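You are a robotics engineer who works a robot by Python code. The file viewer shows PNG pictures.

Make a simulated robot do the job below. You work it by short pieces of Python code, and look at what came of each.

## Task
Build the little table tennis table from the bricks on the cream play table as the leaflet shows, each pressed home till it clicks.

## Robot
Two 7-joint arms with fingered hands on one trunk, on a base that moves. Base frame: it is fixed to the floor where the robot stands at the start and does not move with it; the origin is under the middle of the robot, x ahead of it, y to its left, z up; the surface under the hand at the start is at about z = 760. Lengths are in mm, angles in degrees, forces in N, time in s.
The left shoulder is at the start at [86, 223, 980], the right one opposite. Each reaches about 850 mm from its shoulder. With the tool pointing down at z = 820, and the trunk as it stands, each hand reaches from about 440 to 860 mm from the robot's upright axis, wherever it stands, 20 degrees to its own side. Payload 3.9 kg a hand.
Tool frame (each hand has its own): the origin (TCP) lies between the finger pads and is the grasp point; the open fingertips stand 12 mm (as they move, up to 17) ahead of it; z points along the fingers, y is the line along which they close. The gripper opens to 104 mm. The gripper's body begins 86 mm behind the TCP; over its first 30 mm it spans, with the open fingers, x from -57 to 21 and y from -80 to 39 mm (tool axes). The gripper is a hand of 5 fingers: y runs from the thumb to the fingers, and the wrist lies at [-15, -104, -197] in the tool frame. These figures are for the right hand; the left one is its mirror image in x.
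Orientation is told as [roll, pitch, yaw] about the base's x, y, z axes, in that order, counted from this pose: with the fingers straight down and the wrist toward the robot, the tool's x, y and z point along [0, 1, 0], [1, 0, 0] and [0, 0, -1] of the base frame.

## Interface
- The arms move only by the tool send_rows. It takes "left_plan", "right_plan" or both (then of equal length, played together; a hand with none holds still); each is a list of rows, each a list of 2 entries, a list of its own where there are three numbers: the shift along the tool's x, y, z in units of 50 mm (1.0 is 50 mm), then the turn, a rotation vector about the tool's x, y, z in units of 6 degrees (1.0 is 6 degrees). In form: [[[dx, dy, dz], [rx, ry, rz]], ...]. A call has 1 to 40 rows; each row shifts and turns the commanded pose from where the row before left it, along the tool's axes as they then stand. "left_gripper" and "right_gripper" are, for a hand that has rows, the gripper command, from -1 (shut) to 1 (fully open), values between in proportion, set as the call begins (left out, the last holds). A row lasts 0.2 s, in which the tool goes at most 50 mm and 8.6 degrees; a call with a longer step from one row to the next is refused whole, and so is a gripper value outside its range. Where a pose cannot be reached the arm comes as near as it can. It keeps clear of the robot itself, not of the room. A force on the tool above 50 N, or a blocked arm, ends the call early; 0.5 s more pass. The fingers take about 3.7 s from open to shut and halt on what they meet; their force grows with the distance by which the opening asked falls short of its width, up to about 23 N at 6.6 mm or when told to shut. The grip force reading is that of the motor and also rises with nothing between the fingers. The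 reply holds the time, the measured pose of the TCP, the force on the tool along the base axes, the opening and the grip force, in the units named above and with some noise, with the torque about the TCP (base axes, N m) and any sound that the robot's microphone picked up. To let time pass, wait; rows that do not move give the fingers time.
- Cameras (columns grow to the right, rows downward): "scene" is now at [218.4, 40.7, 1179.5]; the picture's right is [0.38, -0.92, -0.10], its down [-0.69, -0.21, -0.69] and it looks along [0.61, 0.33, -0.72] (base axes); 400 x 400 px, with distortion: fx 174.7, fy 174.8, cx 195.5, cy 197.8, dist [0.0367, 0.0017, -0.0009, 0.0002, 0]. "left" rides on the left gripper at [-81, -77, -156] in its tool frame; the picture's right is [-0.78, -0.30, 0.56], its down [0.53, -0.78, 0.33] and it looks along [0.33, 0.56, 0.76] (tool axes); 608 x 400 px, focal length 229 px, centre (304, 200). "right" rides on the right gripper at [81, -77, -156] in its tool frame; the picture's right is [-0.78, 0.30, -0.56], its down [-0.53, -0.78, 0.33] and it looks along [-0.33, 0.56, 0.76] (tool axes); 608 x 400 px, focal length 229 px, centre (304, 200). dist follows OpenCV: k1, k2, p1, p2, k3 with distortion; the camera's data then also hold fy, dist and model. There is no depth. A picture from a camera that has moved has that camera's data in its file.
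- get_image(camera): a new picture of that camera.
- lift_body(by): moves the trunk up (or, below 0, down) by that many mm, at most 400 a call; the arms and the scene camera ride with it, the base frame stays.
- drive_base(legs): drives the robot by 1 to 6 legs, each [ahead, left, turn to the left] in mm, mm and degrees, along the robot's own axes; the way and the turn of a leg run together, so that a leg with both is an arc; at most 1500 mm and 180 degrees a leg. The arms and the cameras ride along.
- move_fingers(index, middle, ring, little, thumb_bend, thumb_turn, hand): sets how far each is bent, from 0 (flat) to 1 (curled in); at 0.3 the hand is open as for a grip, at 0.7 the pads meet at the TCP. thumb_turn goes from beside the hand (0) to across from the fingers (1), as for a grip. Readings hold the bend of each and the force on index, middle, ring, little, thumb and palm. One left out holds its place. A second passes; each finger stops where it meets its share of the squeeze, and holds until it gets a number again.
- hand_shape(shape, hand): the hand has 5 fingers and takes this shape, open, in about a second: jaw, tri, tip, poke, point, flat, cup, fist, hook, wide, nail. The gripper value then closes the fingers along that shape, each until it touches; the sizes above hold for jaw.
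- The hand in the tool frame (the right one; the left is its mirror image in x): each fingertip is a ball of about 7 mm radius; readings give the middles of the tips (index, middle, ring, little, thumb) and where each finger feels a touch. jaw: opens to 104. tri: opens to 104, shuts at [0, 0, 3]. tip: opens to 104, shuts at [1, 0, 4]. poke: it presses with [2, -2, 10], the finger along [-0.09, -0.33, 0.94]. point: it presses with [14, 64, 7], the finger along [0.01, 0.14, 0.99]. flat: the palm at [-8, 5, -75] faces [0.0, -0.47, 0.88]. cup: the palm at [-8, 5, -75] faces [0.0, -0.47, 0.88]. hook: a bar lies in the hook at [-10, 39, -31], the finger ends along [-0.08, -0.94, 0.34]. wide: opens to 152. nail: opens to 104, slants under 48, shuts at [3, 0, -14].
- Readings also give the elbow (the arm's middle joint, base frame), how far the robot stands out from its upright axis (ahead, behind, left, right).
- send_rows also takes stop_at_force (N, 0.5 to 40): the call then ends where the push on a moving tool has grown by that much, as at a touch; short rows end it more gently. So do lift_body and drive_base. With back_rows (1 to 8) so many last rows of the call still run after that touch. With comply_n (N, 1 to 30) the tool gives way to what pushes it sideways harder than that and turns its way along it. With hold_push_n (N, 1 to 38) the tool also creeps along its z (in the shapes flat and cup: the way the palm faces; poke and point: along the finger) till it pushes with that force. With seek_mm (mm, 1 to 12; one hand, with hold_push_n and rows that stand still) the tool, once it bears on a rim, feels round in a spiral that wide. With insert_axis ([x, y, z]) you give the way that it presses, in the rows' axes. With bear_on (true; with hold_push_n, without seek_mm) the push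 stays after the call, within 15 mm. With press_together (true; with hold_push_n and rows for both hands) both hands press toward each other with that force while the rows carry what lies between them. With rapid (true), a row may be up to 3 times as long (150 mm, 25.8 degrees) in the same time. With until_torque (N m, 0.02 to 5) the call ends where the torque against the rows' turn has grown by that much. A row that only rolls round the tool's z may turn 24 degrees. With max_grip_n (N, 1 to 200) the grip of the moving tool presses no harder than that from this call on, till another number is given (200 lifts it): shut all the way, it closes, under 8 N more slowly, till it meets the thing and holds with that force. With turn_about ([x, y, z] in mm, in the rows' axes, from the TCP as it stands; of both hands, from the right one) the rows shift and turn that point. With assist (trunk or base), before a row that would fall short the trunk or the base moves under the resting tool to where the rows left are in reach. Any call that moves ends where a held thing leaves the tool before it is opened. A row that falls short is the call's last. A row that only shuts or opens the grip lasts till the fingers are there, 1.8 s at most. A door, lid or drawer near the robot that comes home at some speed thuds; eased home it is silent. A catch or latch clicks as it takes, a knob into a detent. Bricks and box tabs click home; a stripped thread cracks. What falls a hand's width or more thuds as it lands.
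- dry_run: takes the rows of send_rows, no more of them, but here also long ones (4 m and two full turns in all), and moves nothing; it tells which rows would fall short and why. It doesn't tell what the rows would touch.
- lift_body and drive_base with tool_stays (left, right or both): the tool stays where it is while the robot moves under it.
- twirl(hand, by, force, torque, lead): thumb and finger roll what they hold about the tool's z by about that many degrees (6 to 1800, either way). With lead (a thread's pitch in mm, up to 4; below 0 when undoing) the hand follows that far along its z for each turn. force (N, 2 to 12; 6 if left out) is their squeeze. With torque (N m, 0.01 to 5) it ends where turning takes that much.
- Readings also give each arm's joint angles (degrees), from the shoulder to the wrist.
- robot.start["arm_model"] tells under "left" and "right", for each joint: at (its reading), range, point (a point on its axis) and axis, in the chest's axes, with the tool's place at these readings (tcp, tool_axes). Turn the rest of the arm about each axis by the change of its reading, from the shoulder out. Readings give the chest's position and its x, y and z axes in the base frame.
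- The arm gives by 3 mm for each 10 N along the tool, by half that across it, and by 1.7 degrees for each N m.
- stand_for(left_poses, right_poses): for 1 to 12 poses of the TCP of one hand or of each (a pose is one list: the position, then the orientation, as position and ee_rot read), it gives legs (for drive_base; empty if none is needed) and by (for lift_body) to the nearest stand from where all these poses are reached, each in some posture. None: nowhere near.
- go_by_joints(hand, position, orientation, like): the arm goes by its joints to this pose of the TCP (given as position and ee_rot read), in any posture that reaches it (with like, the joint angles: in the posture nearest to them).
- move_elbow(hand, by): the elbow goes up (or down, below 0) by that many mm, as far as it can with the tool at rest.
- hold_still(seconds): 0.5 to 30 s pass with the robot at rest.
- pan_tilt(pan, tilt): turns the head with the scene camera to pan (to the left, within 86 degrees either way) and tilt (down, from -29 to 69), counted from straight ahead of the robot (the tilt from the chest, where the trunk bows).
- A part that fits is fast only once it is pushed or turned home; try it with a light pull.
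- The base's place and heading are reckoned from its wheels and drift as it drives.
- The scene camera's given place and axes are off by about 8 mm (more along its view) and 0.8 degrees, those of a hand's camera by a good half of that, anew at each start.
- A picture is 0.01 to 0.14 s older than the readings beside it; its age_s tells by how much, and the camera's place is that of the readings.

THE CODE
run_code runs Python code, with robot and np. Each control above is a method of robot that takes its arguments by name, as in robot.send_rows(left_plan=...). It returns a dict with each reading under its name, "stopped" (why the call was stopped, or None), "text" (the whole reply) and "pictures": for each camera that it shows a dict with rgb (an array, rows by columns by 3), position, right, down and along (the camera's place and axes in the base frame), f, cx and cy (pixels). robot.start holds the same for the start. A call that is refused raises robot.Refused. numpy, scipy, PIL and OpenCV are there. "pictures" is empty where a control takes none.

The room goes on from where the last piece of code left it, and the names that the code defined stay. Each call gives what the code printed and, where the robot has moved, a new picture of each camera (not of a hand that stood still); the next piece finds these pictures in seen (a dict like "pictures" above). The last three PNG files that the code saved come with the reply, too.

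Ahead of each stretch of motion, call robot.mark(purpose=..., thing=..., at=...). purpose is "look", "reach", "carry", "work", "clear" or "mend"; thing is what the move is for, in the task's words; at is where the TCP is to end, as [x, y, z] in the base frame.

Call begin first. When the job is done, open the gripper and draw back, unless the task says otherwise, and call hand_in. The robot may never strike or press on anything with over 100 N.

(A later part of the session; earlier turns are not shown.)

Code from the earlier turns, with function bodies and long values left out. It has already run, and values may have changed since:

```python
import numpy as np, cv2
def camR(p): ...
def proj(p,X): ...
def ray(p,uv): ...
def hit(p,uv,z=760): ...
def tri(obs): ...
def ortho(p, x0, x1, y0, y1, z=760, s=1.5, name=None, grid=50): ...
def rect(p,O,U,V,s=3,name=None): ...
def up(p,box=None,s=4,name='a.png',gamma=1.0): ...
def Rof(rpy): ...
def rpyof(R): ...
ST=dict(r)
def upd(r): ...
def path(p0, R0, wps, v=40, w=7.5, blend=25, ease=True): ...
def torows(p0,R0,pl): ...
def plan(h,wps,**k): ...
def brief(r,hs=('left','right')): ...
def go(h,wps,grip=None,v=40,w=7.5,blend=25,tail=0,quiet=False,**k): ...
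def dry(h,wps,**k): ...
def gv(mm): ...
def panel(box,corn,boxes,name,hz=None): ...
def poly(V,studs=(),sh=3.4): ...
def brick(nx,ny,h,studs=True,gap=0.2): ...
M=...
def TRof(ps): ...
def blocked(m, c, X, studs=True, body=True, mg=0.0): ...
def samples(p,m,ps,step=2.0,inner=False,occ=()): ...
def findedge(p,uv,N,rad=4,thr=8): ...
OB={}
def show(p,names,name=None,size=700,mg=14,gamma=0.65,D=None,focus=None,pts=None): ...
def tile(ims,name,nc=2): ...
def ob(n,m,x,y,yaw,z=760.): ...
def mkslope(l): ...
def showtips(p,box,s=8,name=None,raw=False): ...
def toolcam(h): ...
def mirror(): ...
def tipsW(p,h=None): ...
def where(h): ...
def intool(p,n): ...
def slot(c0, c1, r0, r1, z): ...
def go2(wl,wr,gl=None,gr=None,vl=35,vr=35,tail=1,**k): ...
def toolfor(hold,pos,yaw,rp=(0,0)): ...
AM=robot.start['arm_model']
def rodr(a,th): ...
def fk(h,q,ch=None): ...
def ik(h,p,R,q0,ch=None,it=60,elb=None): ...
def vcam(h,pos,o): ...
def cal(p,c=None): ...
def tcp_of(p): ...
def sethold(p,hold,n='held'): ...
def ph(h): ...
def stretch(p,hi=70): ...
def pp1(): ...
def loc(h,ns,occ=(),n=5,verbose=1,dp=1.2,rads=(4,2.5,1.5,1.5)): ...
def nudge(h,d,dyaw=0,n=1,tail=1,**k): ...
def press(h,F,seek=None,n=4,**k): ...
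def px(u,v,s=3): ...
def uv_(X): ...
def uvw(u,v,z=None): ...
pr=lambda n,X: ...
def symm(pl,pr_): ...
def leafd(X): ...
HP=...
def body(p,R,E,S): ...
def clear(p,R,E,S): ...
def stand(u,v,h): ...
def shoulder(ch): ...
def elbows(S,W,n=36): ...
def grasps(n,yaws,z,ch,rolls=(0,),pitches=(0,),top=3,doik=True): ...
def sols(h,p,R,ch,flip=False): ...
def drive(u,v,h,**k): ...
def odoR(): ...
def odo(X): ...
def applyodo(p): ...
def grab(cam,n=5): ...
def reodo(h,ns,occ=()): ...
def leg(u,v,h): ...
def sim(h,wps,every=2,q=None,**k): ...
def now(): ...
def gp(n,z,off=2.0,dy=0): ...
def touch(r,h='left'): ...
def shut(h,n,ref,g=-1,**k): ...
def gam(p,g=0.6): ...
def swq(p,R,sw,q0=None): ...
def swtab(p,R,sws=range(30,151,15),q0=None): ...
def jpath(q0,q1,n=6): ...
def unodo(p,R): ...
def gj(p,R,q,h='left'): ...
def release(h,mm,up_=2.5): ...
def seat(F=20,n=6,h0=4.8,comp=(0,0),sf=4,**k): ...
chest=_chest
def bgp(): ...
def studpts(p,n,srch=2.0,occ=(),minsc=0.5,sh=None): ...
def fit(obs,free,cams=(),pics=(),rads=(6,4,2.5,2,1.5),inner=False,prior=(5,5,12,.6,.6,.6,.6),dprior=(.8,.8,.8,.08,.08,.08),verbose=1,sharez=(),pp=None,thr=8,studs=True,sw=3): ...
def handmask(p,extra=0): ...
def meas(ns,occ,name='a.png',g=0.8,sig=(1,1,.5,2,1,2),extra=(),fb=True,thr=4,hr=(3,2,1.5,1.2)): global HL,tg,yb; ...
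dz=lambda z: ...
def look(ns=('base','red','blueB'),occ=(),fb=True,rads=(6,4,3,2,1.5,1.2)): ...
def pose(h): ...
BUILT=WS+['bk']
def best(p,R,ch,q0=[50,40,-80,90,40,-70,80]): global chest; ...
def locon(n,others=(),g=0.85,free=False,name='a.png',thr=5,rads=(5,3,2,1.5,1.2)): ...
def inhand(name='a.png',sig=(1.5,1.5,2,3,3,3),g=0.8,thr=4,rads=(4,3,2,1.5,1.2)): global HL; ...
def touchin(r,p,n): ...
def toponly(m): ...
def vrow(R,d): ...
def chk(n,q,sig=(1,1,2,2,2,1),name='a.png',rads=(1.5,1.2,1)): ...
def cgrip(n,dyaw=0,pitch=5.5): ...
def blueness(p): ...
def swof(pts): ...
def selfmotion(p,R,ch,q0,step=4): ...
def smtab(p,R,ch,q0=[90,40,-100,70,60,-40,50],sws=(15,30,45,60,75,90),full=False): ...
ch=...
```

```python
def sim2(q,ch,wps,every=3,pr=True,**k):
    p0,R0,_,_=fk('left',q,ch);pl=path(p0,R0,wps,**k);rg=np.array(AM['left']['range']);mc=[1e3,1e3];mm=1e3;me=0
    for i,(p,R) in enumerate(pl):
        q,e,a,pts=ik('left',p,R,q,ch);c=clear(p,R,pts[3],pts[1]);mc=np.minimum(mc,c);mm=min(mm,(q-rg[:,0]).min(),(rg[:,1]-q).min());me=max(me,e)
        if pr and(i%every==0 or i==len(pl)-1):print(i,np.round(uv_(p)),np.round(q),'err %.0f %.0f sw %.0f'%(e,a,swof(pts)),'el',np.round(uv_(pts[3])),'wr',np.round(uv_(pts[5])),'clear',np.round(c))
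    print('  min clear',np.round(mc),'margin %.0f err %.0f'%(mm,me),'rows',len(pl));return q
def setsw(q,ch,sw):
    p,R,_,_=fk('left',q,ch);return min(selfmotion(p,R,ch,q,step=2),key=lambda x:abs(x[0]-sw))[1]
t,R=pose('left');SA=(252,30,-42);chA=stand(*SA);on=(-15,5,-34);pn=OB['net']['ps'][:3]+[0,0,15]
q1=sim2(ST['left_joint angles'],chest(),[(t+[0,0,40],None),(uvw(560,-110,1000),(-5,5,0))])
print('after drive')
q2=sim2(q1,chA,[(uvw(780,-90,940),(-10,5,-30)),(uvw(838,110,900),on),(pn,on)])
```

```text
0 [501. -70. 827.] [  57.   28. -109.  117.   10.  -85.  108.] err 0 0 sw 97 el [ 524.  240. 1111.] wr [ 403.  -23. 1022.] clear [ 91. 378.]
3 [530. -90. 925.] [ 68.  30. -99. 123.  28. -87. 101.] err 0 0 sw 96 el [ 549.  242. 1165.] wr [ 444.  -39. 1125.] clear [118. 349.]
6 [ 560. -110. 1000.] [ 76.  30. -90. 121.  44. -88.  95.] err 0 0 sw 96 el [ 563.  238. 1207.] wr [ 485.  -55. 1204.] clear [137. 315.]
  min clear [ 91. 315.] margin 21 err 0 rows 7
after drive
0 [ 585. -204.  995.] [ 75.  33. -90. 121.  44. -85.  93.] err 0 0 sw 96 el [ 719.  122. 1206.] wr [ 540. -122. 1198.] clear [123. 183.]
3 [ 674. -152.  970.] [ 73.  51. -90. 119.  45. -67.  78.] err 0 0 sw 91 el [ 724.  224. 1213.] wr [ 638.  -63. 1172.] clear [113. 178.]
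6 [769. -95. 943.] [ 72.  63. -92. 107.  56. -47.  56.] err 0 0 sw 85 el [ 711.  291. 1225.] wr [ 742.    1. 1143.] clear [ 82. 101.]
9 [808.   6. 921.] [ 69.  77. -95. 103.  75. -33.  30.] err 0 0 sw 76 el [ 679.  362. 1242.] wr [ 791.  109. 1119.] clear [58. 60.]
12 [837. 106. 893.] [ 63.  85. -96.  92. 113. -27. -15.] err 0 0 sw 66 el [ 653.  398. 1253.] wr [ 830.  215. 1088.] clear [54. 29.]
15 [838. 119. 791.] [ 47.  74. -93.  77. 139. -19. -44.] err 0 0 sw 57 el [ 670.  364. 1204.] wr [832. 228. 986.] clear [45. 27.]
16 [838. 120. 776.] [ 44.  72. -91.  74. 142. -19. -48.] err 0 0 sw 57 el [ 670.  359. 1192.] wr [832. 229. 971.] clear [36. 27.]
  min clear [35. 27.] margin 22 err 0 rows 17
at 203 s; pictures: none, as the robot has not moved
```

```python
ps_=slot(5,5,1,4,44.8+15);os_=(-15,5,-1)
for SA in [(252,30,-42),(240,20,-38)]:
    chA=stand(*SA);print(SA)
    q2=sim2(q1,chA,[(uvw(780,-90,940),(-10,5,-30)),(uvw(838,110,900),on),(pn,on)],pr=False)
    q3=sim2(q2,chA,[(pn+[0,0,110],on),(uvw(780,-110,930),(-15,5,-30)),(uvw(600,-130,900),(-15,5,-10)),(ps_+[0,0,50],os_),(ps_,os_)])
    pr_=OB['red']['ps'][:3]-[0,0,5]
    q4=sim2(q3,chA,[(ps_+[0,0,50],os_),(pr_+[-30,30,80],(0,0,11)),(pr_,(0,0,11))])
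    q5=sim2(q4,chA,[(pr_+[-30,30,90],(0,0,0)),(slot(2,2,2,3,100),(0,0,-91)),(slot(2,2,2,3,46),(0,0,-91))])
```

```text
(252, 30, -42)
  min clear [35. 27.] margin 22 err 0 rows 17
0 [838. 120. 791.] [ 47.  75. -93.  77. 139. -19. -44.] err 0 0 sw 57 el [ 670.  364. 1204.] wr [832. 229. 986.] clear [45. 27.]
3 [835. 106. 887.] [  66.   84. -101.   92.  114.  -25.  -15.] err 0 0 sw 65 el [ 655.  396. 1253.] wr [ 828.  216. 1082.] clear [48. 31.]
6 [807.  -2. 909.] [  74.   75. -102.  100.   79.  -28.   28.] err 0 0 sw 73 el [ 685.  352. 1244.] wr [ 797.  107. 1104.] clear [53. 58.]
9 [ 775. -105.  928.] [  76.   62. -100.  102.   62.  -37.   55.] err 0 0 sw 80 el [ 715.  283. 1232.] wr [ 760.    3. 1123.] clear [74. 91.]
12 [ 666. -123.  911.] [ 67.  56. -97. 120.  31. -58.  97.] err 0 0 sw 86 el [ 714.  257. 1195.] wr [ 629.  -20. 1106.] clear [ 61. 188.]
15 [ 555. -119.  891.] [ 56.  42. -99. 131.  15. -86. 121.] err 0 0 sw 99 el [ 699.  199. 1132.] wr [ 499.  -25. 1086.] clear [ 46. 203.]
18 [ 486. -101.  842.] [  45.   32. -105.  128.    3.  -97.  133.] err 0 0 sw 112 el [ 661.  169. 1072.] wr [ 421.  -13. 1038.] clear [ -7. 241.]
19 [ 486. -101.  827.] [  44.   32. -106.  126.    2.  -94.  133.] err 0 0 sw 112 el [ 657.  171. 1068.] wr [ 421.  -13. 1022.] clear [ -9. 245.]
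  min clear [-9. 27.] margin 11 err 0 rows 20
0 [ 486. -101.  842.] [  45.   32. -105.  128.    3.  -97.  133.] err 0 0 sw 112 el [ 660.  169. 1072.] wr [ 421.  -13. 1037.] clear [ -7. 242.]
3 [ 534. -149.  866.] [ 52.  29. -97. 121.  16. -98. 127.] err 0 0 sw 108 el [ 671.  134. 1092.] wr [ 457.  -78. 1063.] clear [  8. 231.]
6 [ 612. -227.  847.] [ 57.  19. -93.  96.  24. -93. 118.] err 0 0 sw 104 el [ 662.   74. 1106.] wr [ 518. -186. 1046.] clear [ 23. 240.]
9 [ 668. -292.  795.] [ 58.   6. -93.  63.  26. -80. 109.] err 0 0 sw 102 el [ 618.   10. 1100.] wr [ 565. -268.  993.] clear [ 51. 217.]
11 [ 678. -310.  756.] [ 55.  -2. -93.  45.  25. -71. 106.] err 0 0 sw 103 el [ 583.  -16. 1089.] wr [ 575. -287.  953.] clear [ 82. 207.]
  min clear [ -7. 207.] margin 12 err 0 rows 12
0 [ 675. -305.  770.] [ 56.   2. -93.  53.  25. -74. 106.] err 0 0 sw 102 el [ 600.   -3. 1093.] wr [ 573. -278.  967.] clear [ 65. 209.]
3 [ 649. -262.  847.] [ 62.  18. -95.  87.  26. -82. 102.] err 0 0 sw 99 el [ 667.   59. 1125.] wr [ 557. -211. 1044.] clear [ 41. 233.]
6 [ 611. -209.  852.] [  63.   30. -101.  106.   21.  -73.   93.] err 0 0 sw 94 el [ 695.  119. 1140.] wr [ 544. -128. 1049.] clear [ 43. 207.]
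9 [ 573. -157.  857.] [  65.   40. -108.  119.   16.  -61.   82.] err 0 0 sw 88 el [ 711.  172. 1160.] wr [ 542.  -56. 1055.] clear [ 51. 191.]
12 [ 535. -104.  863.] [  69.   48. -116.  127.   14.  -47.   67.] err 0 0 sw 80 el [ 718.  215. 1185.] wr [ 543.    1. 1060.] clear [ 61. 184.]
15 [501. -57. 857.] [  74.   52. -127.  130.   15.  -33.   50.] err 0 0 sw 71 el [ 721.  234. 1205.] wr [ 545.   39. 1054.] clear [ 64. 181.]
17 [500. -55. 813.] [  66.   50. -125.  124.    8.  -31.   52.] err 0 0 sw 72 el [ 713.  231. 1175.] wr [ 544.   40. 1011.] clear [ 38. 189.]
  min clear [ 38. 181.] margin 13 err 0 rows 18
(240, 20, -38)
  min clear [20. 27.] margin 23 err 0 rows 16
0 [838. 120. 791.] [ 48.  69. -89.  71. 133. -25. -42.] err 0 0 sw 63 el [ 645.  360. 1186.] wr [832. 229. 986.] clear [30. 27.]
3 [835. 106. 887.] [ 64.  79. -95.  86. 115. -30. -19.] err 0 0 sw 69 el [ 635.  390. 1238.] wr [ 828.  216. 1082.] clear [48. 31.]
6 [807.  -2. 909.] [  73.   70. -100.   95.   86.  -30.   20.] err 0 0 sw 75 el [ 664.  346. 1235.] wr [ 797.  107. 1104.] clear [53. 58.]
9 [ 775. -105.  928.] [ 76.  57. -99.  97.  67. -37.  48.] err 0 0 sw 81 el [ 692.  279. 1228.] wr [ 760.    3. 1123.] clear [74. 91.]
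12 [ 666. -123.  911.] [ 68.  53. -97. 117.  34. -56.  92.] err 0 0 sw 87 el [ 689.  264. 1195.] wr [ 629.  -20. 1106.] clear [ 63. 200.]
15 [ 555. -119.  891.] [ 57.  42. -98. 129.  16. -82. 117.] err 0 0 sw 98 el [ 676.  216. 1135.] wr [ 499.  -25. 1086.] clear [ 50. 226.]
18 [ 486. -101.  842.] [  46.   33. -104.  128.    4.  -93.  129.] err 0 0 sw 110 el [ 642.  190. 1077.] wr [ 421.  -13. 1038.] clear [  8. 260.]
19 [ 486. -101.  827.] [  45.   33. -105.  125.    2.  -91.  130.] err 0 0 sw 110 el [ 639.  192. 1073.] wr [ 421.  -13. 1022.] clear [  7. 263.]
  min clear [ 7. 27.] margin 12 err 0 rows 20
0 [ 486. -101.  842.] [  46.   33. -104.  128.    3.  -93.  129.] err 0 0 sw 110 el [ 642.  191. 1077.] wr [ 421.  -13. 1037.] clear [  8. 260.]
3 [ 534. -149.  866.] [ 53.  29. -97. 121.  16. -95. 123.] err 0 0 sw 107 el [ 653.  151. 1096.] wr [ 457.  -78. 1063.] clear [ 17. 249.]
6 [ 612. -227.  847.] [ 58.  18. -93.  94.  24. -91. 114.] err 0 0 sw 104 el [ 643.   83. 1107.] wr [ 518. -186. 1046.] clear [ 32. 259.]
9 [ 668. -292.  795.] [ 58.   3. -93.  60.  26. -78. 106.] err 0 0 sw 103 el [ 598.   13. 1101.] wr [ 565. -268.  993.] clear [ 65. 217.]
11 [ 678. -310.  756.] [ 55.  -5. -94.  41.  25. -67. 103.] err 0 0 sw 103 el [ 560.  -17. 1091.] wr [ 575. -286.  953.] clear [100. 207.]
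  min clear [  8. 207.] margin 13 err 0 rows 12
0 [ 675. -305.  770.] [ 56.  -1. -94.  49.  25. -71. 103.] err 0 0 sw 102 el [ 579.   -2. 1094.] wr [ 573. -278.  967.] clear [ 81. 209.]
3 [ 649. -262.  847.] [ 62.  16. -95.  85.  26. -79.  99.] err 0 0 sw 99 el [ 647.   66. 1126.] wr [ 557. -211. 1044.] clear [ 47. 233.]
6 [ 611. -209.  852.] [  63.   28. -101.  104.   22.  -70.   90.] err 0 0 sw 94 el [ 675.  130. 1141.] wr [ 544. -128. 1049.] clear [ 50. 227.]
9 [ 573. -157.  857.] [  66.   39. -108.  117.   19.  -57.   78.] err 0 0 sw 87 el [ 689.  186. 1162.] wr [ 542.  -56. 1055.] clear [ 58. 213.]
12 [ 535. -104.  863.] [  70.   47. -116.  125.   18.  -43.   62.] err 0 0 sw 79 el [ 695.  229. 1190.] wr [ 543.    1. 1060.] clear [ 69. 207.]
15 [501. -57. 857.] [  77.   50. -128.  128.   20.  -29.   45.] err 0 0 sw 70 el [ 698.  246. 1215.] wr [ 545.   39. 1054.] clear [ 73. 204.]
17 [500. -55. 813.] [  69.   49. -126.  121.   14.  -26.   46.] err 0 0 sw 70 el [ 691.  243. 1183.] wr [ 544.   40. 1011.] clear [ 49. 211.]
  min clear [ 47. 204.] margin 15 err 0 rows 18
at 203 s; pictures: none, as the robot has not moved
```

```python
t,R=pose('left');pe=uvw(560,-110,1000)
robot.mark(purpose='clear',thing='second blue 4x4 plate',at=unodo(pe,R)[0].tolist())
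r=go('left',[(t+[0,0,40],None),(pe,(-5,5,0))],grip=gv(60));now()
robot.mark(purpose='reach',thing='white 1x4 brick (net)',at=unodo(pn,R)[0].tolist())
r=upd(robot.hand_shape(shape='tip',hand='left'))
q=look(['base','b1','b2'],occ=BUILT,rads=(4,3,2,1.5,1.2));show(q,['base','b1','b2'],'a.png',D=q['D'])
r=drive(252,30,-42);now()
```

```text
t 205.1 stopped: None
left [568.1, 47.6, 991.4] [-4.1, 5.6, 0.6] F [0.1, -0.4, -0.1] T [0.02, -0.02, -0.01] gap 60.9 gf 0.1 ff [0.0, 0.0, 0.0, 0.1, 0.0, 0.0]
   tips [[0.0, 37.4, -5.2], [9.7, -3.8, -47.4], [24.4, -7.0, -54.9], [35.8, -7.8, -61.8], [0.2, -37.6, -5.4]] 
   q [74.7, 29.5, -90.1, 120.4, 42.8, -88.5, 95.3] elbow [477.5, 377.5, 1204.5]
  >> left joints allow a turn about the tool's z of: [240.0, -90.0]
tcp [566.2  47.3 990.5] [-4.1  5.4  0.2] uv [ 558. -110.  990.] elbow uv [ 565.  233. 1204.] clear [136. 317.] chest z 1277.1
l base 182 0.10 0.95; l base* 24 0.14 0.88; l b1 94 0.22 0.70; l b1* 4 0.46 0.62; l b2 102 0.20 0.91; l b2* 3 0.07 1.00
base [512.61  28.52 760.96   0.     0.    -0.66] sd [2.03 2.04 0.15]
pic left [ 0.16  0.12 -1.96 -0.01 -0.01  0.  ] sd [2.   2.   0.17 0.06 0.05 0.15]
leg [ 42.9  86.2 -23.6]
t 208.4 stopped: None
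left [605.7, -51.4, 989.7] [-4.1, 5.5, -24.2] F [-0.4, 0.2, -0.1] T [0.02, -0.02, 0.03] gap 103.8 gf 0.1 ff [0.1, 0.0, 0.0, 0.0, 0.0, 0.0]
   tips [[0.4, 57.6, 1.3], [9.7, -3.8, -47.4], [24.4, -7.0, -54.9], [35.8, -7.8, -61.8], [-0.3, -60.3, 1.6]] 
   q [74.7, 29.5, -90.1, 120.4, 42.8, -88.5, 95.3] elbow [662.5, 291.1, 1198.2]
base uv [247.  26.   0.] -42.8 [208.6, 104.9, 1278.6] [-392.0, -1.0]
tcp [602.1 -52.9 986.7] [ -4.1   5.4 -24.9] uv [ 565. -216.  987.] elbow uv [ 718.   97. 1198.] clear [115. 184.] chest z 1278.6
at 208 s; pictures: scene, right, left, a.png
```

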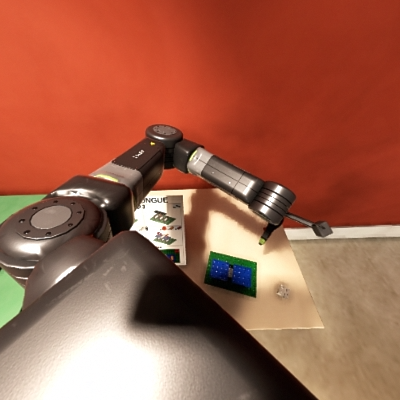

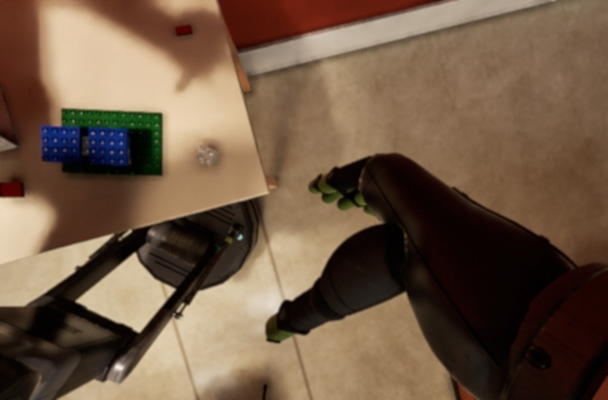

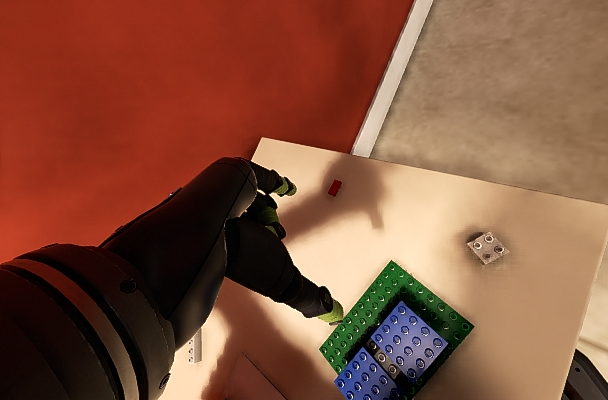

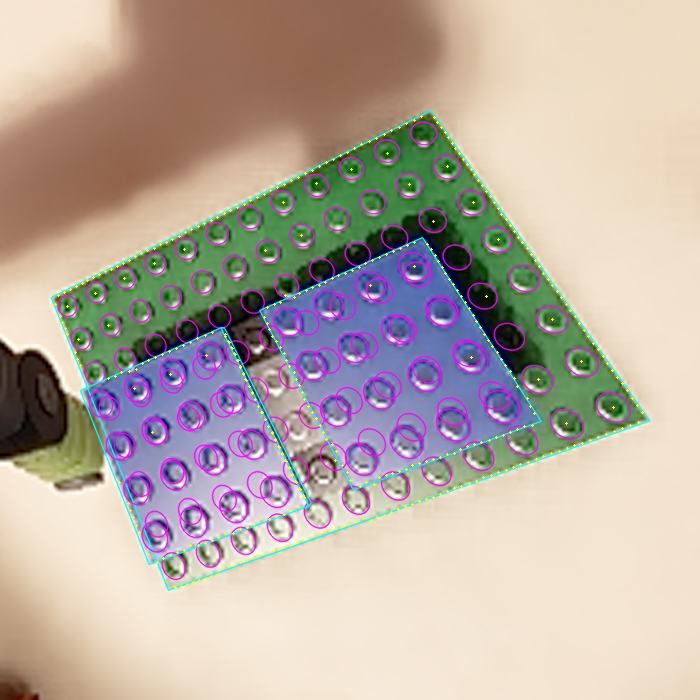

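```python
p=reodo('left',['base','b2','b1','red'],BUILT);show(p,['base','b1','b2','red','net'],'a.png',D=p['D'],size=900);now()
print('shoulder',uv_(shoulder(chest())))
W1=[(uvw(780,-90,945),(-10,5,-30)),(uvw(832,100,900),on)]
q2=sim2(ST['left_joint angles'],chest(),W1+[(pn+[0,0,60],on),(pn,on)],every=2);dry('left',W1+[(pn,on)])
```

```text
l base 150 0.09 0.99; l base* 28 0.26 0.88; l b2 129 0.09 0.82; l b2* 3 0.41 0.50; l b1 73 0.24 0.68; l b1* 7 0.21 0.86; l red 15 0.41 0.67
pic left [ 1.11  4.69 -0.22  0.    0.    0.82] sd [0.31 0.37 0.17 0.05 0.04 0.03]
ODO [-2.16  5.59  0.23]
tcp [602.5 -47.1 988.4] [ -4.1   5.4 -24.1] uv [ 567. -210.  988.] elbow uv [ 715.  105. 1198.] clear [115. 187.] chest z 1278.6
shoulder [ 405.51994707  186.2249981  1279.35396   ]
0 [ 579. -203.  989.] [ 74.  32. -90. 121.  43. -86.  94.] err 0 0 sw 96 el [ 717.  117. 1203.] wr [ 533. -124. 1194.] clear [120. 185.]
2 [ 637. -170.  977.] [ 73.  45. -90. 121.  43. -75.  85.] err 0 0 sw 93 el [ 726.  187. 1209.] wr [ 597.  -86. 1180.] clear [120. 176.]
4 [ 702. -134.  962.] [ 72.  56. -91. 116.  47. -61.  73.] err 0 0 sw 89 el [ 722.  249. 1219.] wr [ 668.  -44. 1164.] clear [107. 169.]
6 [765. -98. 948.] [ 72.  63. -91. 108.  56. -48.  57.] err 0 0 sw 85 el [ 713.  290. 1228.] wr [ 738.   -2. 1149.] clear [ 86. 104.]
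8 [795. -35. 932.] [ 70.  72. -93. 105.  66. -38.  42.] err 0 0 sw 80 el [ 694.  337. 1238.] wr [ 775.   66. 1131.] clear [76. 73.]
10 [814.  36. 915.] [ 68.  81. -96. 101.  83. -29.  20.] err 0 0 sw 73 el [ 671.  377. 1250.] wr [ 801.  141. 1112.] clear [52. 52.]
12 [832. 100. 891.] [ 63.  85. -97.  93. 111. -25. -12.] err 0 0 sw 66 el [ 657.  396. 1255.] wr [ 826.  209. 1086.] clear [49. 33.]
14 [838. 119. 821.] [ 52.  78. -96.  82. 133. -19. -36.] err 0 0 sw 58 el [ 668.  375. 1226.] wr [ 832.  229. 1016.] clear [35. 27.]
16 [838. 120. 776.] [ 43.  72. -91.  74. 144. -18. -49.] err 0 0 sw 57 el [ 672.  358. 1194.] wr [832. 229. 971.] clear [37. 27.]
  min clear [35. 27.] margin 20 err 0 rows 17
every row is in reach
left fingertips at the last pose, as now bent (base frame): [[824.0, 306.0, 771.0], [789.0, 356.0, 821.0], [796.0, 372.0, 825.0], [803.0, 382.0, 829.0], [727.0, 372.0, 781.0]]
at 208 s; pictures: scene, a.png
```

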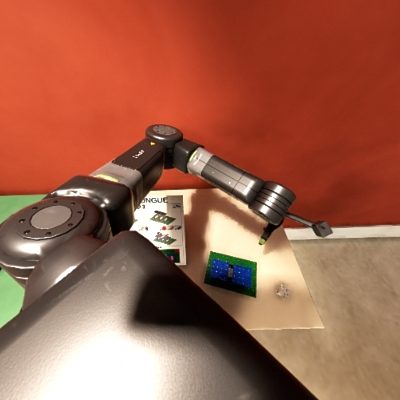

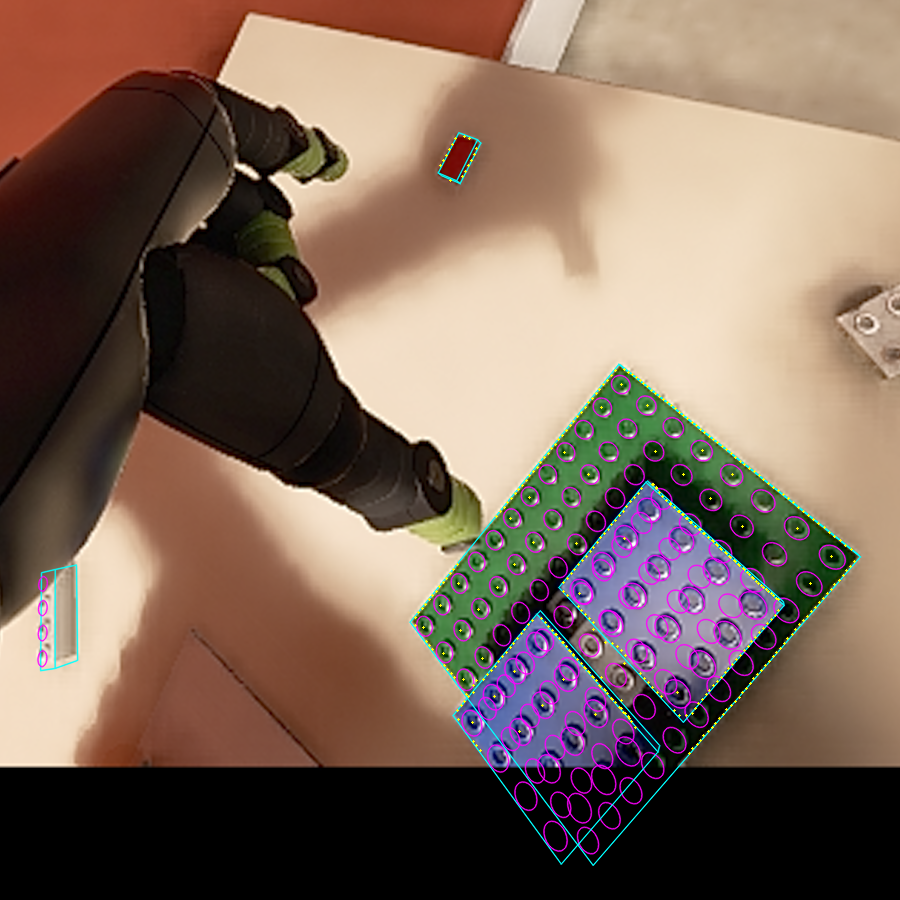

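```python
r=go('left',W1,grip=gv(84),v=35);now()
q=locon('net',free=True,g=1.3,thr=3,rads=(6,4,3,2,1.5,1.2))
pn=OB['net']['ps'][:3]+[0,0,15]
q2=sim2(ST['left_joint angles'],chest(),[(pn+[0,0,60],on),(pn,on)],every=1)
```

```text
t 212.5 stopped: None
left [778.0, 315.5, 901.3] [-14.8, 4.8, -34.1] F [-0.6, -0.1, 0.3] T [-0.01, -0.03, 0.0] gap 81.6 gf 0.1 ff [0.1, 0.1, 0.0, 0.0, 0.0, 0.1]
   tips [[0.2, 49.4, 4.0], [9.7, -3.8, -47.4], [24.4, -7.0, -54.9], [36.2, -8.1, -61.9], [-0.4, -49.3, 3.6]] 
   q [61.5, 85.7, -93.1, 94.9, 106.7, -27.0, -7.9] elbow [522.5, 559.3, 1255.9]
  >> left joints allow a turn about the tool's z of: [0.0, 0.0]
tcp [772.9 323.3 900.1] [-14.8   5.  -33.7] uv [832.  99. 900.] elbow uv [ 653.  401. 1256.] clear [54. 34.] chest z 1276.8
l net 28 0.34 0.61; l net* 1 0.13 1.00
net [776.59 347.96 760.96   0.     0.   -39.59] sd [2.61 2.59 0.66]
pic left [ 0.01  0.01 -0.06  0.01 -0.    0.  ] sd [2.5  2.5  1.17 0.1  0.1  0.25]
tips in part frame [[61.5, -17.0, 130.8], [-36.2, -27.7, 140.0]]
0 [834. 104. 888.] [ 60.  85. -94.  93. 110. -25. -12.] err 0 0 sw 66 el [ 655.  399. 1251.] wr [ 826.  213. 1083.] clear [47. 32.]
1 [838. 114. 859.] [ 56.  82. -94.  88. 119. -23. -22.] err 0 0 sw 63 el [ 661.  391. 1241.] wr [ 831.  223. 1054.] clear [38. 27.]
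2 [842. 121. 822.] [ 51.  78. -93.  81. 131. -20. -35.] err 0 0 sw 59 el [ 667.  378. 1222.] wr [ 835.  231. 1017.] clear [38. 24.]
3 [842. 122. 791.] [ 45.  74. -90.  76. 138. -19. -44.] err 0 0 sw 58 el [ 670.  366. 1202.] wr [836. 231. 986.] clear [46. 23.]
4 [842. 122. 776.] [ 42.  72. -89.  73. 142. -19. -47.] err 0 0 sw 58 el [ 671.  360. 1190.] wr [836. 231. 971.] clear [37. 23.]
  min clear [37. 23.] margin 22 err 0 rows 5
at 213 s; pictures: scene, left, a.png
```

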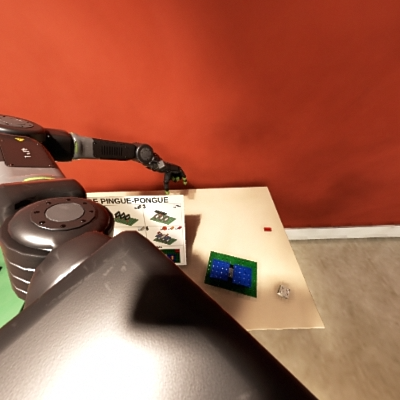

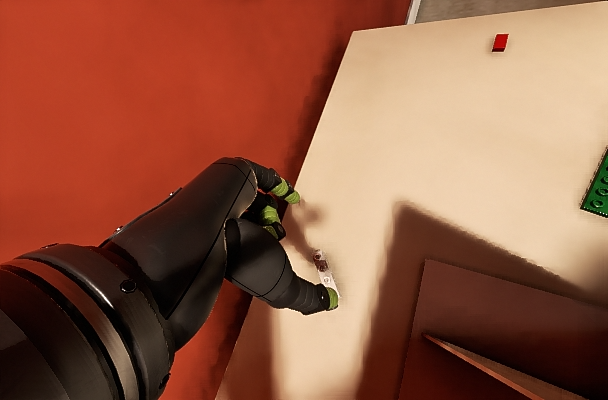

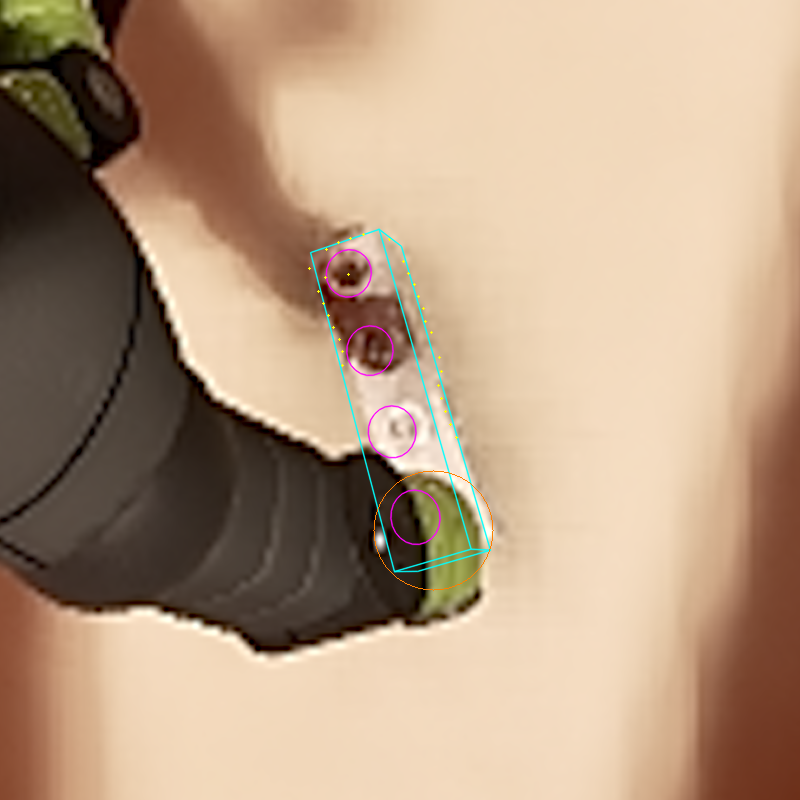

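```python
OB['net']['ps'][[0,1,5]]=[775.5,346,-34.3];pn=OB['net']['ps'][:3]+[0,0,15]
r=go('left',[(pn+[0,0,70],on),(pn+[0,0,30],on)],v=30);now()
q=locon('net',free=True,g=1.3,thr=3,rads=(4,3,2,1.5,1.2));up(q,(260,170,380,330),6,'b.png')
```

```text
t 214.0 stopped: None
left [779.6, 339.6, 805.8] [-15.2, 4.9, -34.6] F [-1.1, -1.3, -0.3] T [-0.02, 0.03, 0.01] gap 81.6 gf 0.1 ff [0.0, 0.0, 0.0, 0.0, 0.0, 0.1]
   tips [[0.2, 49.4, 4.0], [9.7, -3.8, -47.4], [24.4, -7.0, -54.9], [36.2, -8.1, -61.9], [-0.4, -49.3, 3.6]] 
   q [49.1, 76.4, -93.7, 79.0, 136.3, -19.4, -40.6] elbow [547.3, 533.5, 1216.8]
  >> left joints allow a turn about the tool's z of: [70.0, 0.0]
tcp [775.4 345.8 806.2] [-15.1   5.  -34.1] uv [840. 120. 806.] elbow uv [ 670.  369. 1217.] clear [41. 25.] chest z 1277.2
l net 65 0.17 0.94; l net* 4 0.11 1.00
net [775.31 345.79 760.96   0.     0.   -34.19] sd [2.54 2.55 0.3 ]
pic left [ 0.06  0.09 -0.57  0.01  0.    0.  ] sd [2.5  2.5  0.61 0.1  0.1  0.25]
tips in part frame [[49.0, -0.7, 36.5], [-49.3, -1.2, 45.6]]
at 214 s; pictures: scene, left, a.png, b.png
```

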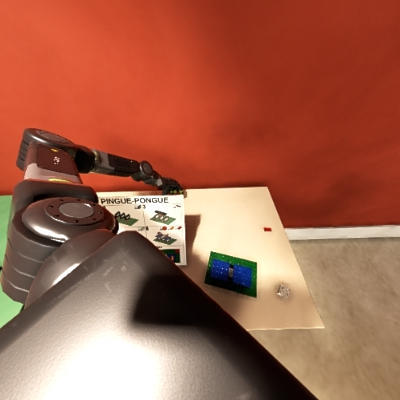

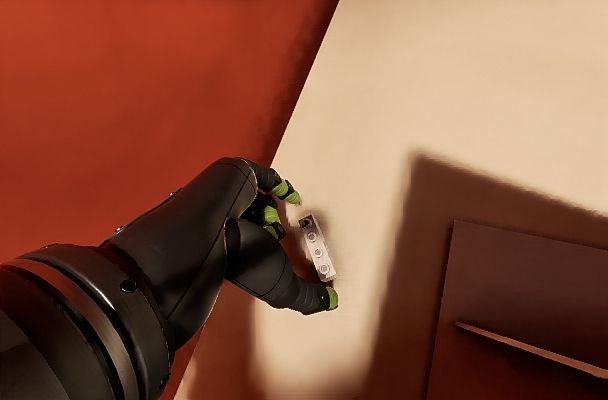

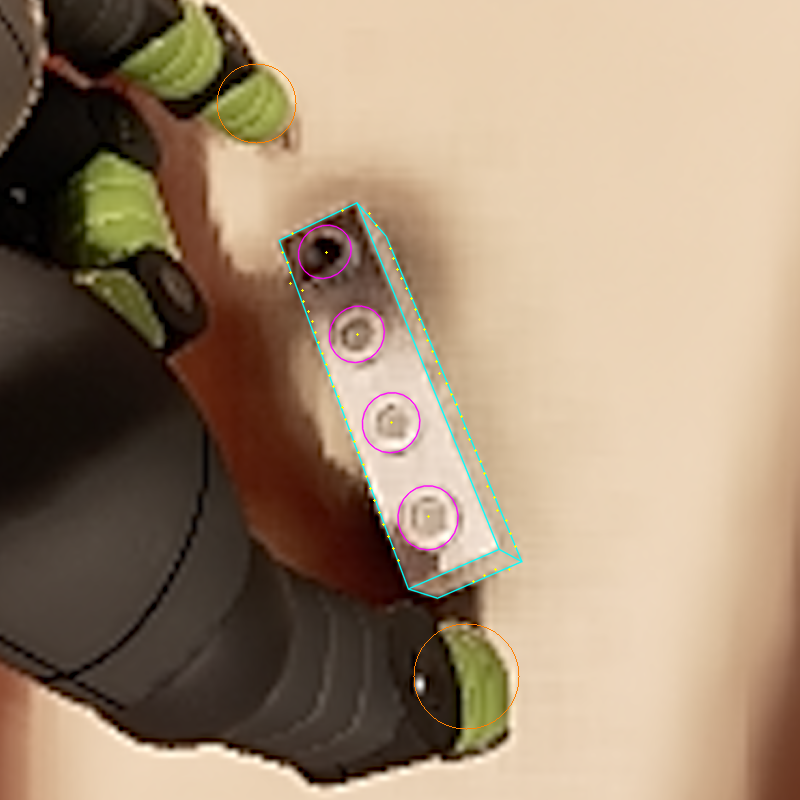

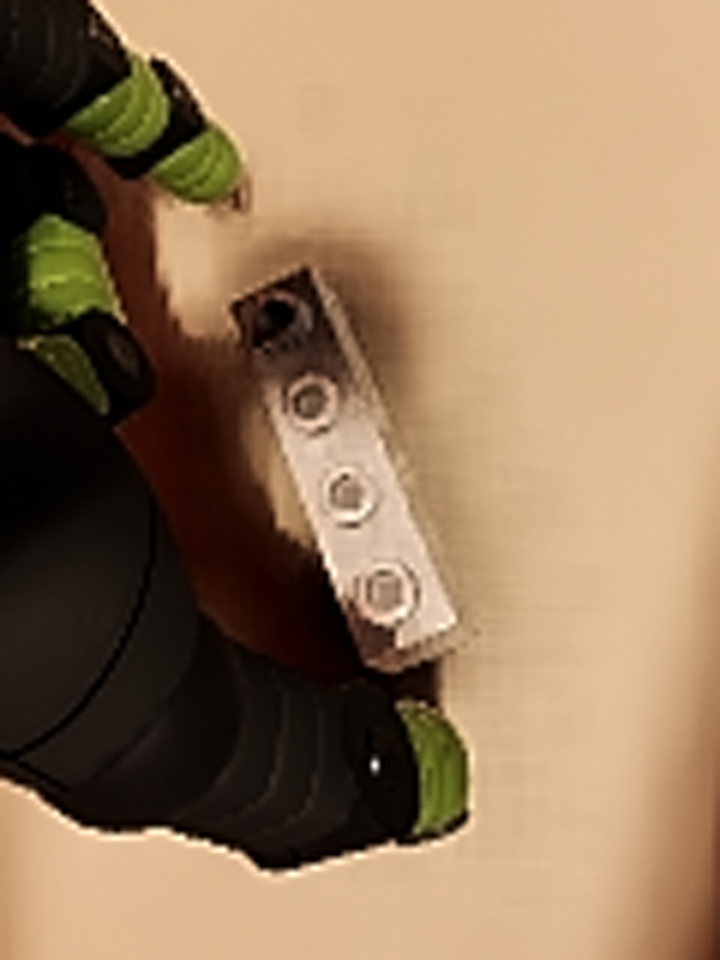

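```python
def tipgrip(n,o,z,dy=0,dx=0):
    tb,Rb=TRof(OB[n]['ps']);mid=np.mean(np.array(ST['left_fingertips'])[[0,4]],0);return tb+Rb@[dx,dy,z]-Rof(o)@mid
on=(-15,3,OB['net']['ps'][5]);pn=tipgrip('net',on,13.2)
q2=sim2(ST['left_joint angles'],chest(),[(pn,on)],every=1,v=12)
r=go('left',[(pn,on)],v=12,grip=gv(76),tail=1);now()
q=locon('net',free=True,g=1.3,thr=3,rads=(4,3,2,1.5,1.2))
```

```text
0 [841. 119. 804.] [ 48.  76. -93.  78. 138. -19. -42.] err 0 0 sw 58 el [ 670.  369. 1212.] wr [834. 230. 998.] clear [41. 25.]
1 [841. 120. 797.] [ 46.  75. -91.  77. 140. -19. -45.] err 0 0 sw 58 el [ 670.  368. 1206.] wr [833. 231. 991.] clear [43. 25.]
2 [841. 120. 788.] [ 43.  74. -89.  76. 143. -18. -49.] err 0 0 sw 57 el [ 669.  366. 1199.] wr [832. 233. 981.] clear [41. 26.]
3 [841. 121. 781.] [ 41.  73. -87.  75. 146. -18. -52.] err 0 0 sw 57 el [ 668.  364. 1193.] wr [831. 235. 974.] clear [36. 26.]
4 [841. 121. 778.] [ 40.  73. -86.  74. 147. -18. -54.] err 0 0 sw 58 el [ 668.  364. 1190.] wr [831. 235. 970.] clear [34. 26.]
  min clear [34. 25.] margin 17 err 0 rows 5
t 215.4 stopped: None
left [778.4, 341.0, 778.2] [-15.1, 3.2, -34.6] F [-0.5, -0.1, 0.5] T [0.01, 0.03, 0.0] gap 76.1 gf 0.1 ff [0.1, 0.0, 0.1, 0.1, 0.1, 0.0]
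   tips [[-0.2, 44.1, 3.9], [9.7, -3.8, -47.4], [24.4, -7.0, -54.9], [35.6, -8.2, -61.9], [-0.2, -45.7, 2.9]] 
   q [39.4, 73.2, -85.9, 74.4, 146.0, -18.3, -53.0] elbow [549.0, 529.2, 1191.0]
  >> left joints allow a turn about the tool's z of: [60.0, 0.0]
tcp [774.7 348.5 777.9] [-15.2   3.3 -34.3] uv [841. 123. 778.] elbow uv [ 670.  365. 1191.] clear [35. 26.] chest z 1277.2
l net 69 0.15 0.87; l net* 3 0.23 0.83
net [775.31 347.17 760.96   0.     0.   -34.33] sd [2.54 2.55 0.29]
pic left [ 0.05  0.1  -0.49  0.05 -0.04  0.  ] sd [2.5  2.5  0.58 0.1  0.1  0.25]
tips in part frame [[42.6, -0.2, 10.9], [-47.0, -0.1, 17.0]]
at 215 s; pictures: scene, left, a.png
```

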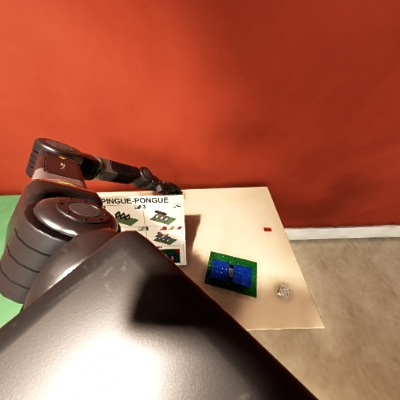

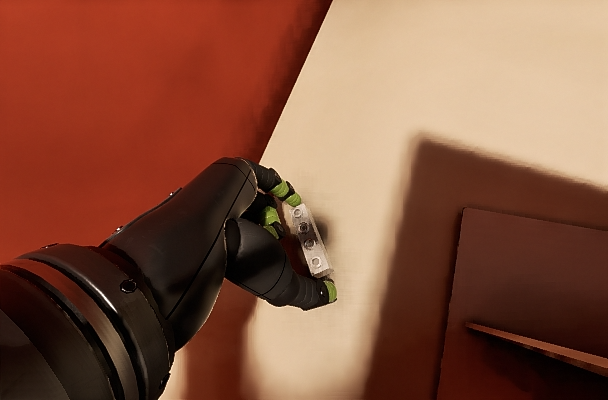

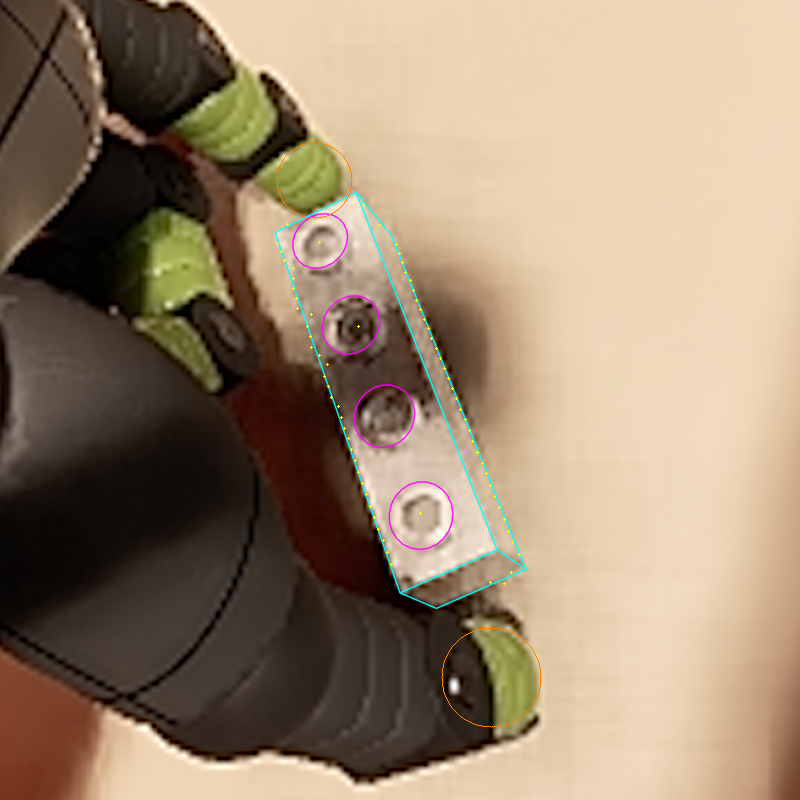

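```python
on=(-15,2.2,OB['net']['ps'][5]);pn=tipgrip('net',on,12.8)
r=go('left',[(pn,on)],v=12,grip=-1,tail=4,max_grip_n=200)
q=locon('net',free=True,g=1.3,thr=3,rads=(4,3,2,1.5,1.2));print(touchin(r,q,'net'))
```

```text
t 216.9 stopped: None
left [781.6, 340.1, 778.5] [-15.1, 1.7, -34.6] F [-0.3, -0.2, -0.3] T [-0.01, 0.0, -0.01] gap 58.1 gf 23.2 ff [21.4, 0.0, 0.0, 0.1, 21.5, 0.0]
   tips [[-2.2, 33.2, 4.0], [8.8, -4.6, -51.9], [24.3, -6.8, -60.7], [36.0, -7.1, -66.9], [0.4, -38.8, 3.8]] 
   q [34.4, 73.0, -79.5, 74.2, 145.7, -18.3, -54.6] elbow [540.7, 532.5, 1186.5]
  >> left_mean force: [-0.06, -0.19, -0.01]
  >> left_touch: [[-2.0, 28.7, 4.3], -, -, -, [0.8, -35.2, 2.6]]
  >> right_mean force: [-0.17, -0.23, 0.04]
  >> left joints allow a turn about the tool's z of: [60.0, 0.0]
l net 59 0.09 0.88; l net* 1 0.10 1.00
net [772.52 346.8  760.96   0.     0.   -36.03] sd [2.55 2.55 0.3 ]
pic left [ 0.03  0.05 -2.33  0.03  0.01  0.  ] sd [2.5  2.5  0.69 0.1  0.1  0.25]
tips in part frame [[37.1, 0.1, 11.3], [-35.0, 0.4, 13.0]]
[[32.6, 0.1, 11.1], None, None, None, [-31.4, 1.2, 13.9]]
at 217 s; pictures: scene, left, a.png
```

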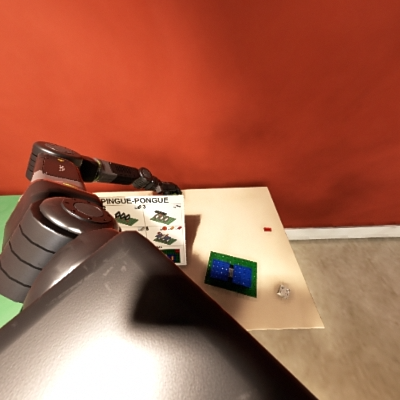

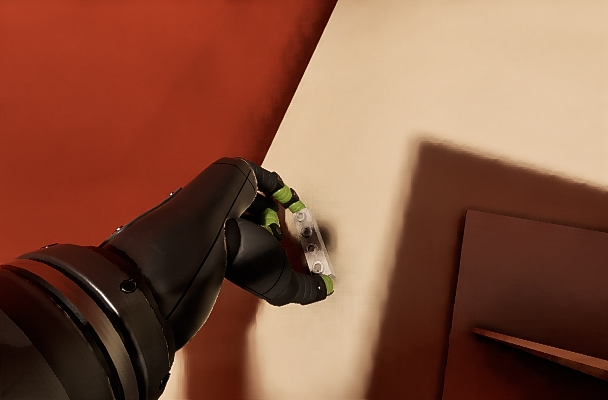

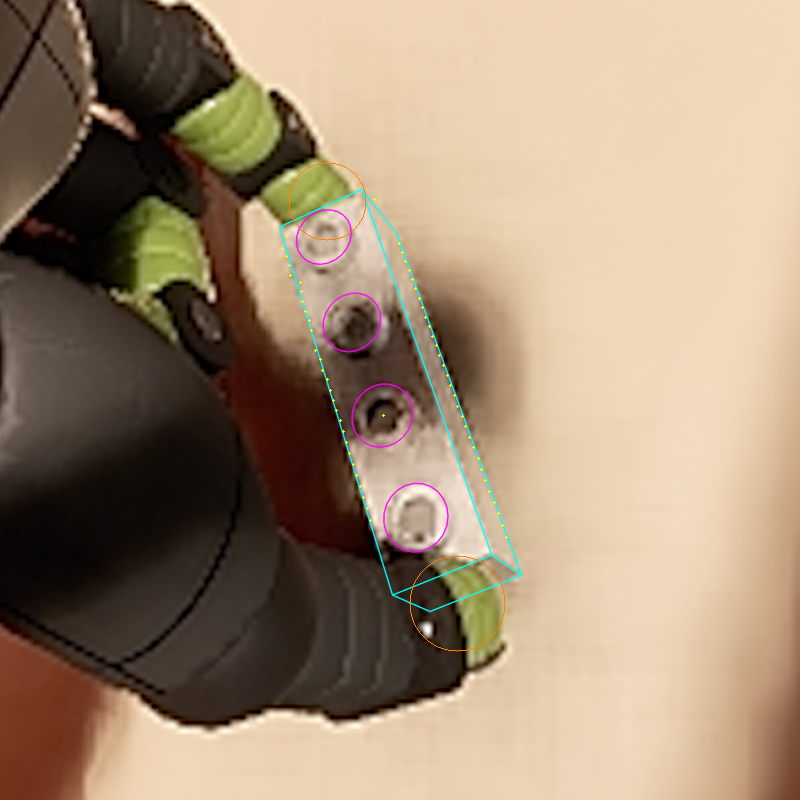

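```python
OB['held'].update(m=M['net'],ps=OB['net']['ps'].copy(),inner=False);q['d'][2]=-1.0;HL=intool(q,'held');ph(HL)
SL=(5,5,1,4,44.8);DY=0;tg=slot(*SL);yb=OB['base']['ps'][5];p1,R1=toolfor(HL,tg,yb);t,R=pose('left')
W2=[(t+[0,0,115],(-15,4,-34)),(uvw(780,-100,940),(-15,4,-30)),(uvw(660,-170,950),(-15,3,-20))]
q3=sim2(ST['left_joint angles'],chest(),W2,every=2,v=35)
pr_=OB['red']['ps'][:3]-[0,0,5]
for K in [(173,-27,-17.8),(180,-90,-20),(190,-70,-25),(185,-110,-18),(200,-50,-28)]:
    ch=stand(*K);print(K,'leg dist',np.hypot(K[0]-355,K[1]+338).round(),'red d',best(pr_,Rof((0,0,11)),ch)[0])
    q4=sim2(q3,ch,[(p1+[0,0,50],R1),(p1,R1)],every=99)
    q5=sim2(q4,ch,[(p1+[0,0,50],R1),(pr_+[-30,30,80],(0,0,11)),(pr_,(0,0,11))],pr=False)
    q6=sim2(q5,ch,[(pr_+[-30,30,90],(0,0,0)),(slot(2,2,2,3,100),(0,0,-91)),(slot(2,2,2,3,46),(0,0,-91))],pr=False)
```

```text
in tool [ 2.42 -3.45 17.  ] obj rpy at tool ref [15.11 -1.18 -2.2 ]
0 [843. 119. 794.] [ 37.  75. -82.  77. 143. -18. -51.] err 0 0 sw 59 el [ 664.  373. 1197.] wr [830. 236. 984.] clear [39. 25.]
2 [842. 120. 854.] [ 51.  82. -90.  86. 127. -21. -31.] err 0 0 sw 62 el [ 659.  392. 1238.] wr [ 832.  234. 1046.] clear [36. 25.]
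4 [834.  93. 899.] [ 59.  85. -91.  94. 108. -26.  -9.] err 0 0 sw 68 el [ 655.  398. 1253.] wr [ 825.  205. 1092.] clear [53. 32.]
6 [817.  29. 912.] [ 63.  80. -92. 100.  86. -28.  18.] err 0 0 sw 74 el [ 671.  376. 1243.] wr [ 805.  141. 1106.] clear [52. 50.]
8 [799. -34. 926.] [ 66.  73. -91. 103.  71. -34.  37.] err 0 0 sw 79 el [ 690.  343. 1232.] wr [ 784.   77. 1119.] clear [76. 68.]
10 [778. -96. 939.] [ 68.  65. -89. 104.  61. -40.  51.] err 0 0 sw 84 el [ 707.  301. 1220.] wr [ 761.   16. 1132.] clear [77. 89.]
12 [ 724. -133.  945.] [ 66.  59. -88. 112.  46. -50.  73.] err 0 0 sw 89 el [ 714.  273. 1205.] wr [ 697.  -22. 1137.] clear [ 78. 143.]
14 [ 672. -163.  949.] [ 65.  52. -87. 118.  37. -62.  88.] err 0 0 sw 93 el [ 717.  234. 1187.] wr [ 636.  -54. 1141.] clear [ 85. 185.]
15 [ 660. -170.  950.] [ 65.  50. -87. 119.  35. -65.  91.] err 0 0 sw 95 el [ 717.  224. 1182.] wr [ 622.  -61. 1142.] clear [ 85. 185.]
  min clear [34. 25.] margin 21 err 0 rows 16
(173, -27, -17.8) leg dist 360.0 red d 653
0 [616. -47. 942.] [ 63.  49. -87. 120.  32. -66.  93.] err 0 0 sw 95 el [ 517.  336. 1174.] wr [ 536.   37. 1134.] clear [ 33. 260.]
6 [ 492. -100.  829.] [ 47.  34. -98. 118.   4. -73. 108.] err 0 0 sw 106 el [ 493.  275. 1081.] wr [ 413.  -11. 1019.] clear [103. 384.]
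  min clear [ 33. 260.] margin 19 err 0 rows 7
  min clear [107. 207.] margin 0 err 62 rows 12
  min clear [ 56. 171.] margin 0 err 1227 rows 19
(180, -90, -20) leg dist 304.0 red d 600
0 [ 621. -119.  942.] [ 63.  50. -87. 121.  32. -66.  93.] err 0 0 sw 95 el [ 534.  267. 1176.] wr [ 544.  -33. 1134.] clear [101. 254.]
6 [ 492. -100.  829.] [ 43.  47. -98. 126.  -1. -70. 109.] err 0 0 sw 100 el [ 490.  271. 1100.] wr [ 413.  -11. 1019.] clear [103. 384.]
  min clear [101. 254.] margin 11 err 0 rows 7
  min clear [104. 207.] margin 12 err 0 rows 12
  min clear [ 56. 209.] margin 0 err 69 rows 18
(190, -70, -25) leg dist 315.0 red d 595
0 [ 629. -138.  943.] [ 63.  50. -87. 121.  33. -66.  93.] err 0 0 sw 95 el [ 574.  254. 1177.] wr [ 559.  -46. 1135.] clear [116. 244.]
7 [ 492. -100.  829.] [ 41.  46. -99. 127.  -4. -75. 114.] err 0 0 sw 102 el [ 526.  260. 1094.] wr [ 413.  -11. 1019.] clear [103. 376.]
  min clear [103. 244.] margin 10 err 0 rows 8
  min clear [ 81. 207.] margin 11 err 0 rows 12
  min clear [ 56. 209.] margin 3 err 0 rows 18
(185, -110, -18) leg dist 284.0 red d 590
0 [ 629. -123.  943.] [ 63.  50. -87. 120.  33. -66.  92.] err 0 0 sw 95 el [ 527.  259. 1177.] wr [ 549.  -40. 1135.] clear [103. 247.]
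7 [ 492. -100.  829.] [ 42.  49. -99. 127.  -2. -67. 108.] err 0 0 sw 98 el [ 477.  272. 1105.] wr [ 413.  -11. 1019.] clear [103. 384.]
  min clear [103. 247.] margin 10 err 0 rows 8
  min clear [106. 207.] margin 11 err 0 rows 12
  min clear [ 56. 209.] margin 0 err 85 rows 18
(200, -50, -28) leg dist 327.0 red d 596
0 [ 634. -141.  943.] [ 63.  50. -87. 121.  32. -66.  93.] err 0 0 sw 95 el [ 601.  253. 1176.] wr [ 569.  -46. 1135.] clear [113. 238.]
7 [ 492. -100.  829.] [  41.   44. -100.  128.   -4.  -80.  117.] err 0 0 sw 106 el [ 552.  250. 1085.] wr [ 413.  -11. 1019.] clear [ 86. 350.]
  min clear [ 85. 238.] margin 10 err 0 rows 8
  min clear [ 64. 207.] margin 10 err 0 rows 12
  min clear [ 56. 209.] margin 11 err 0 rows 18
at 217 s; pictures: none, as the robot has not moved
```

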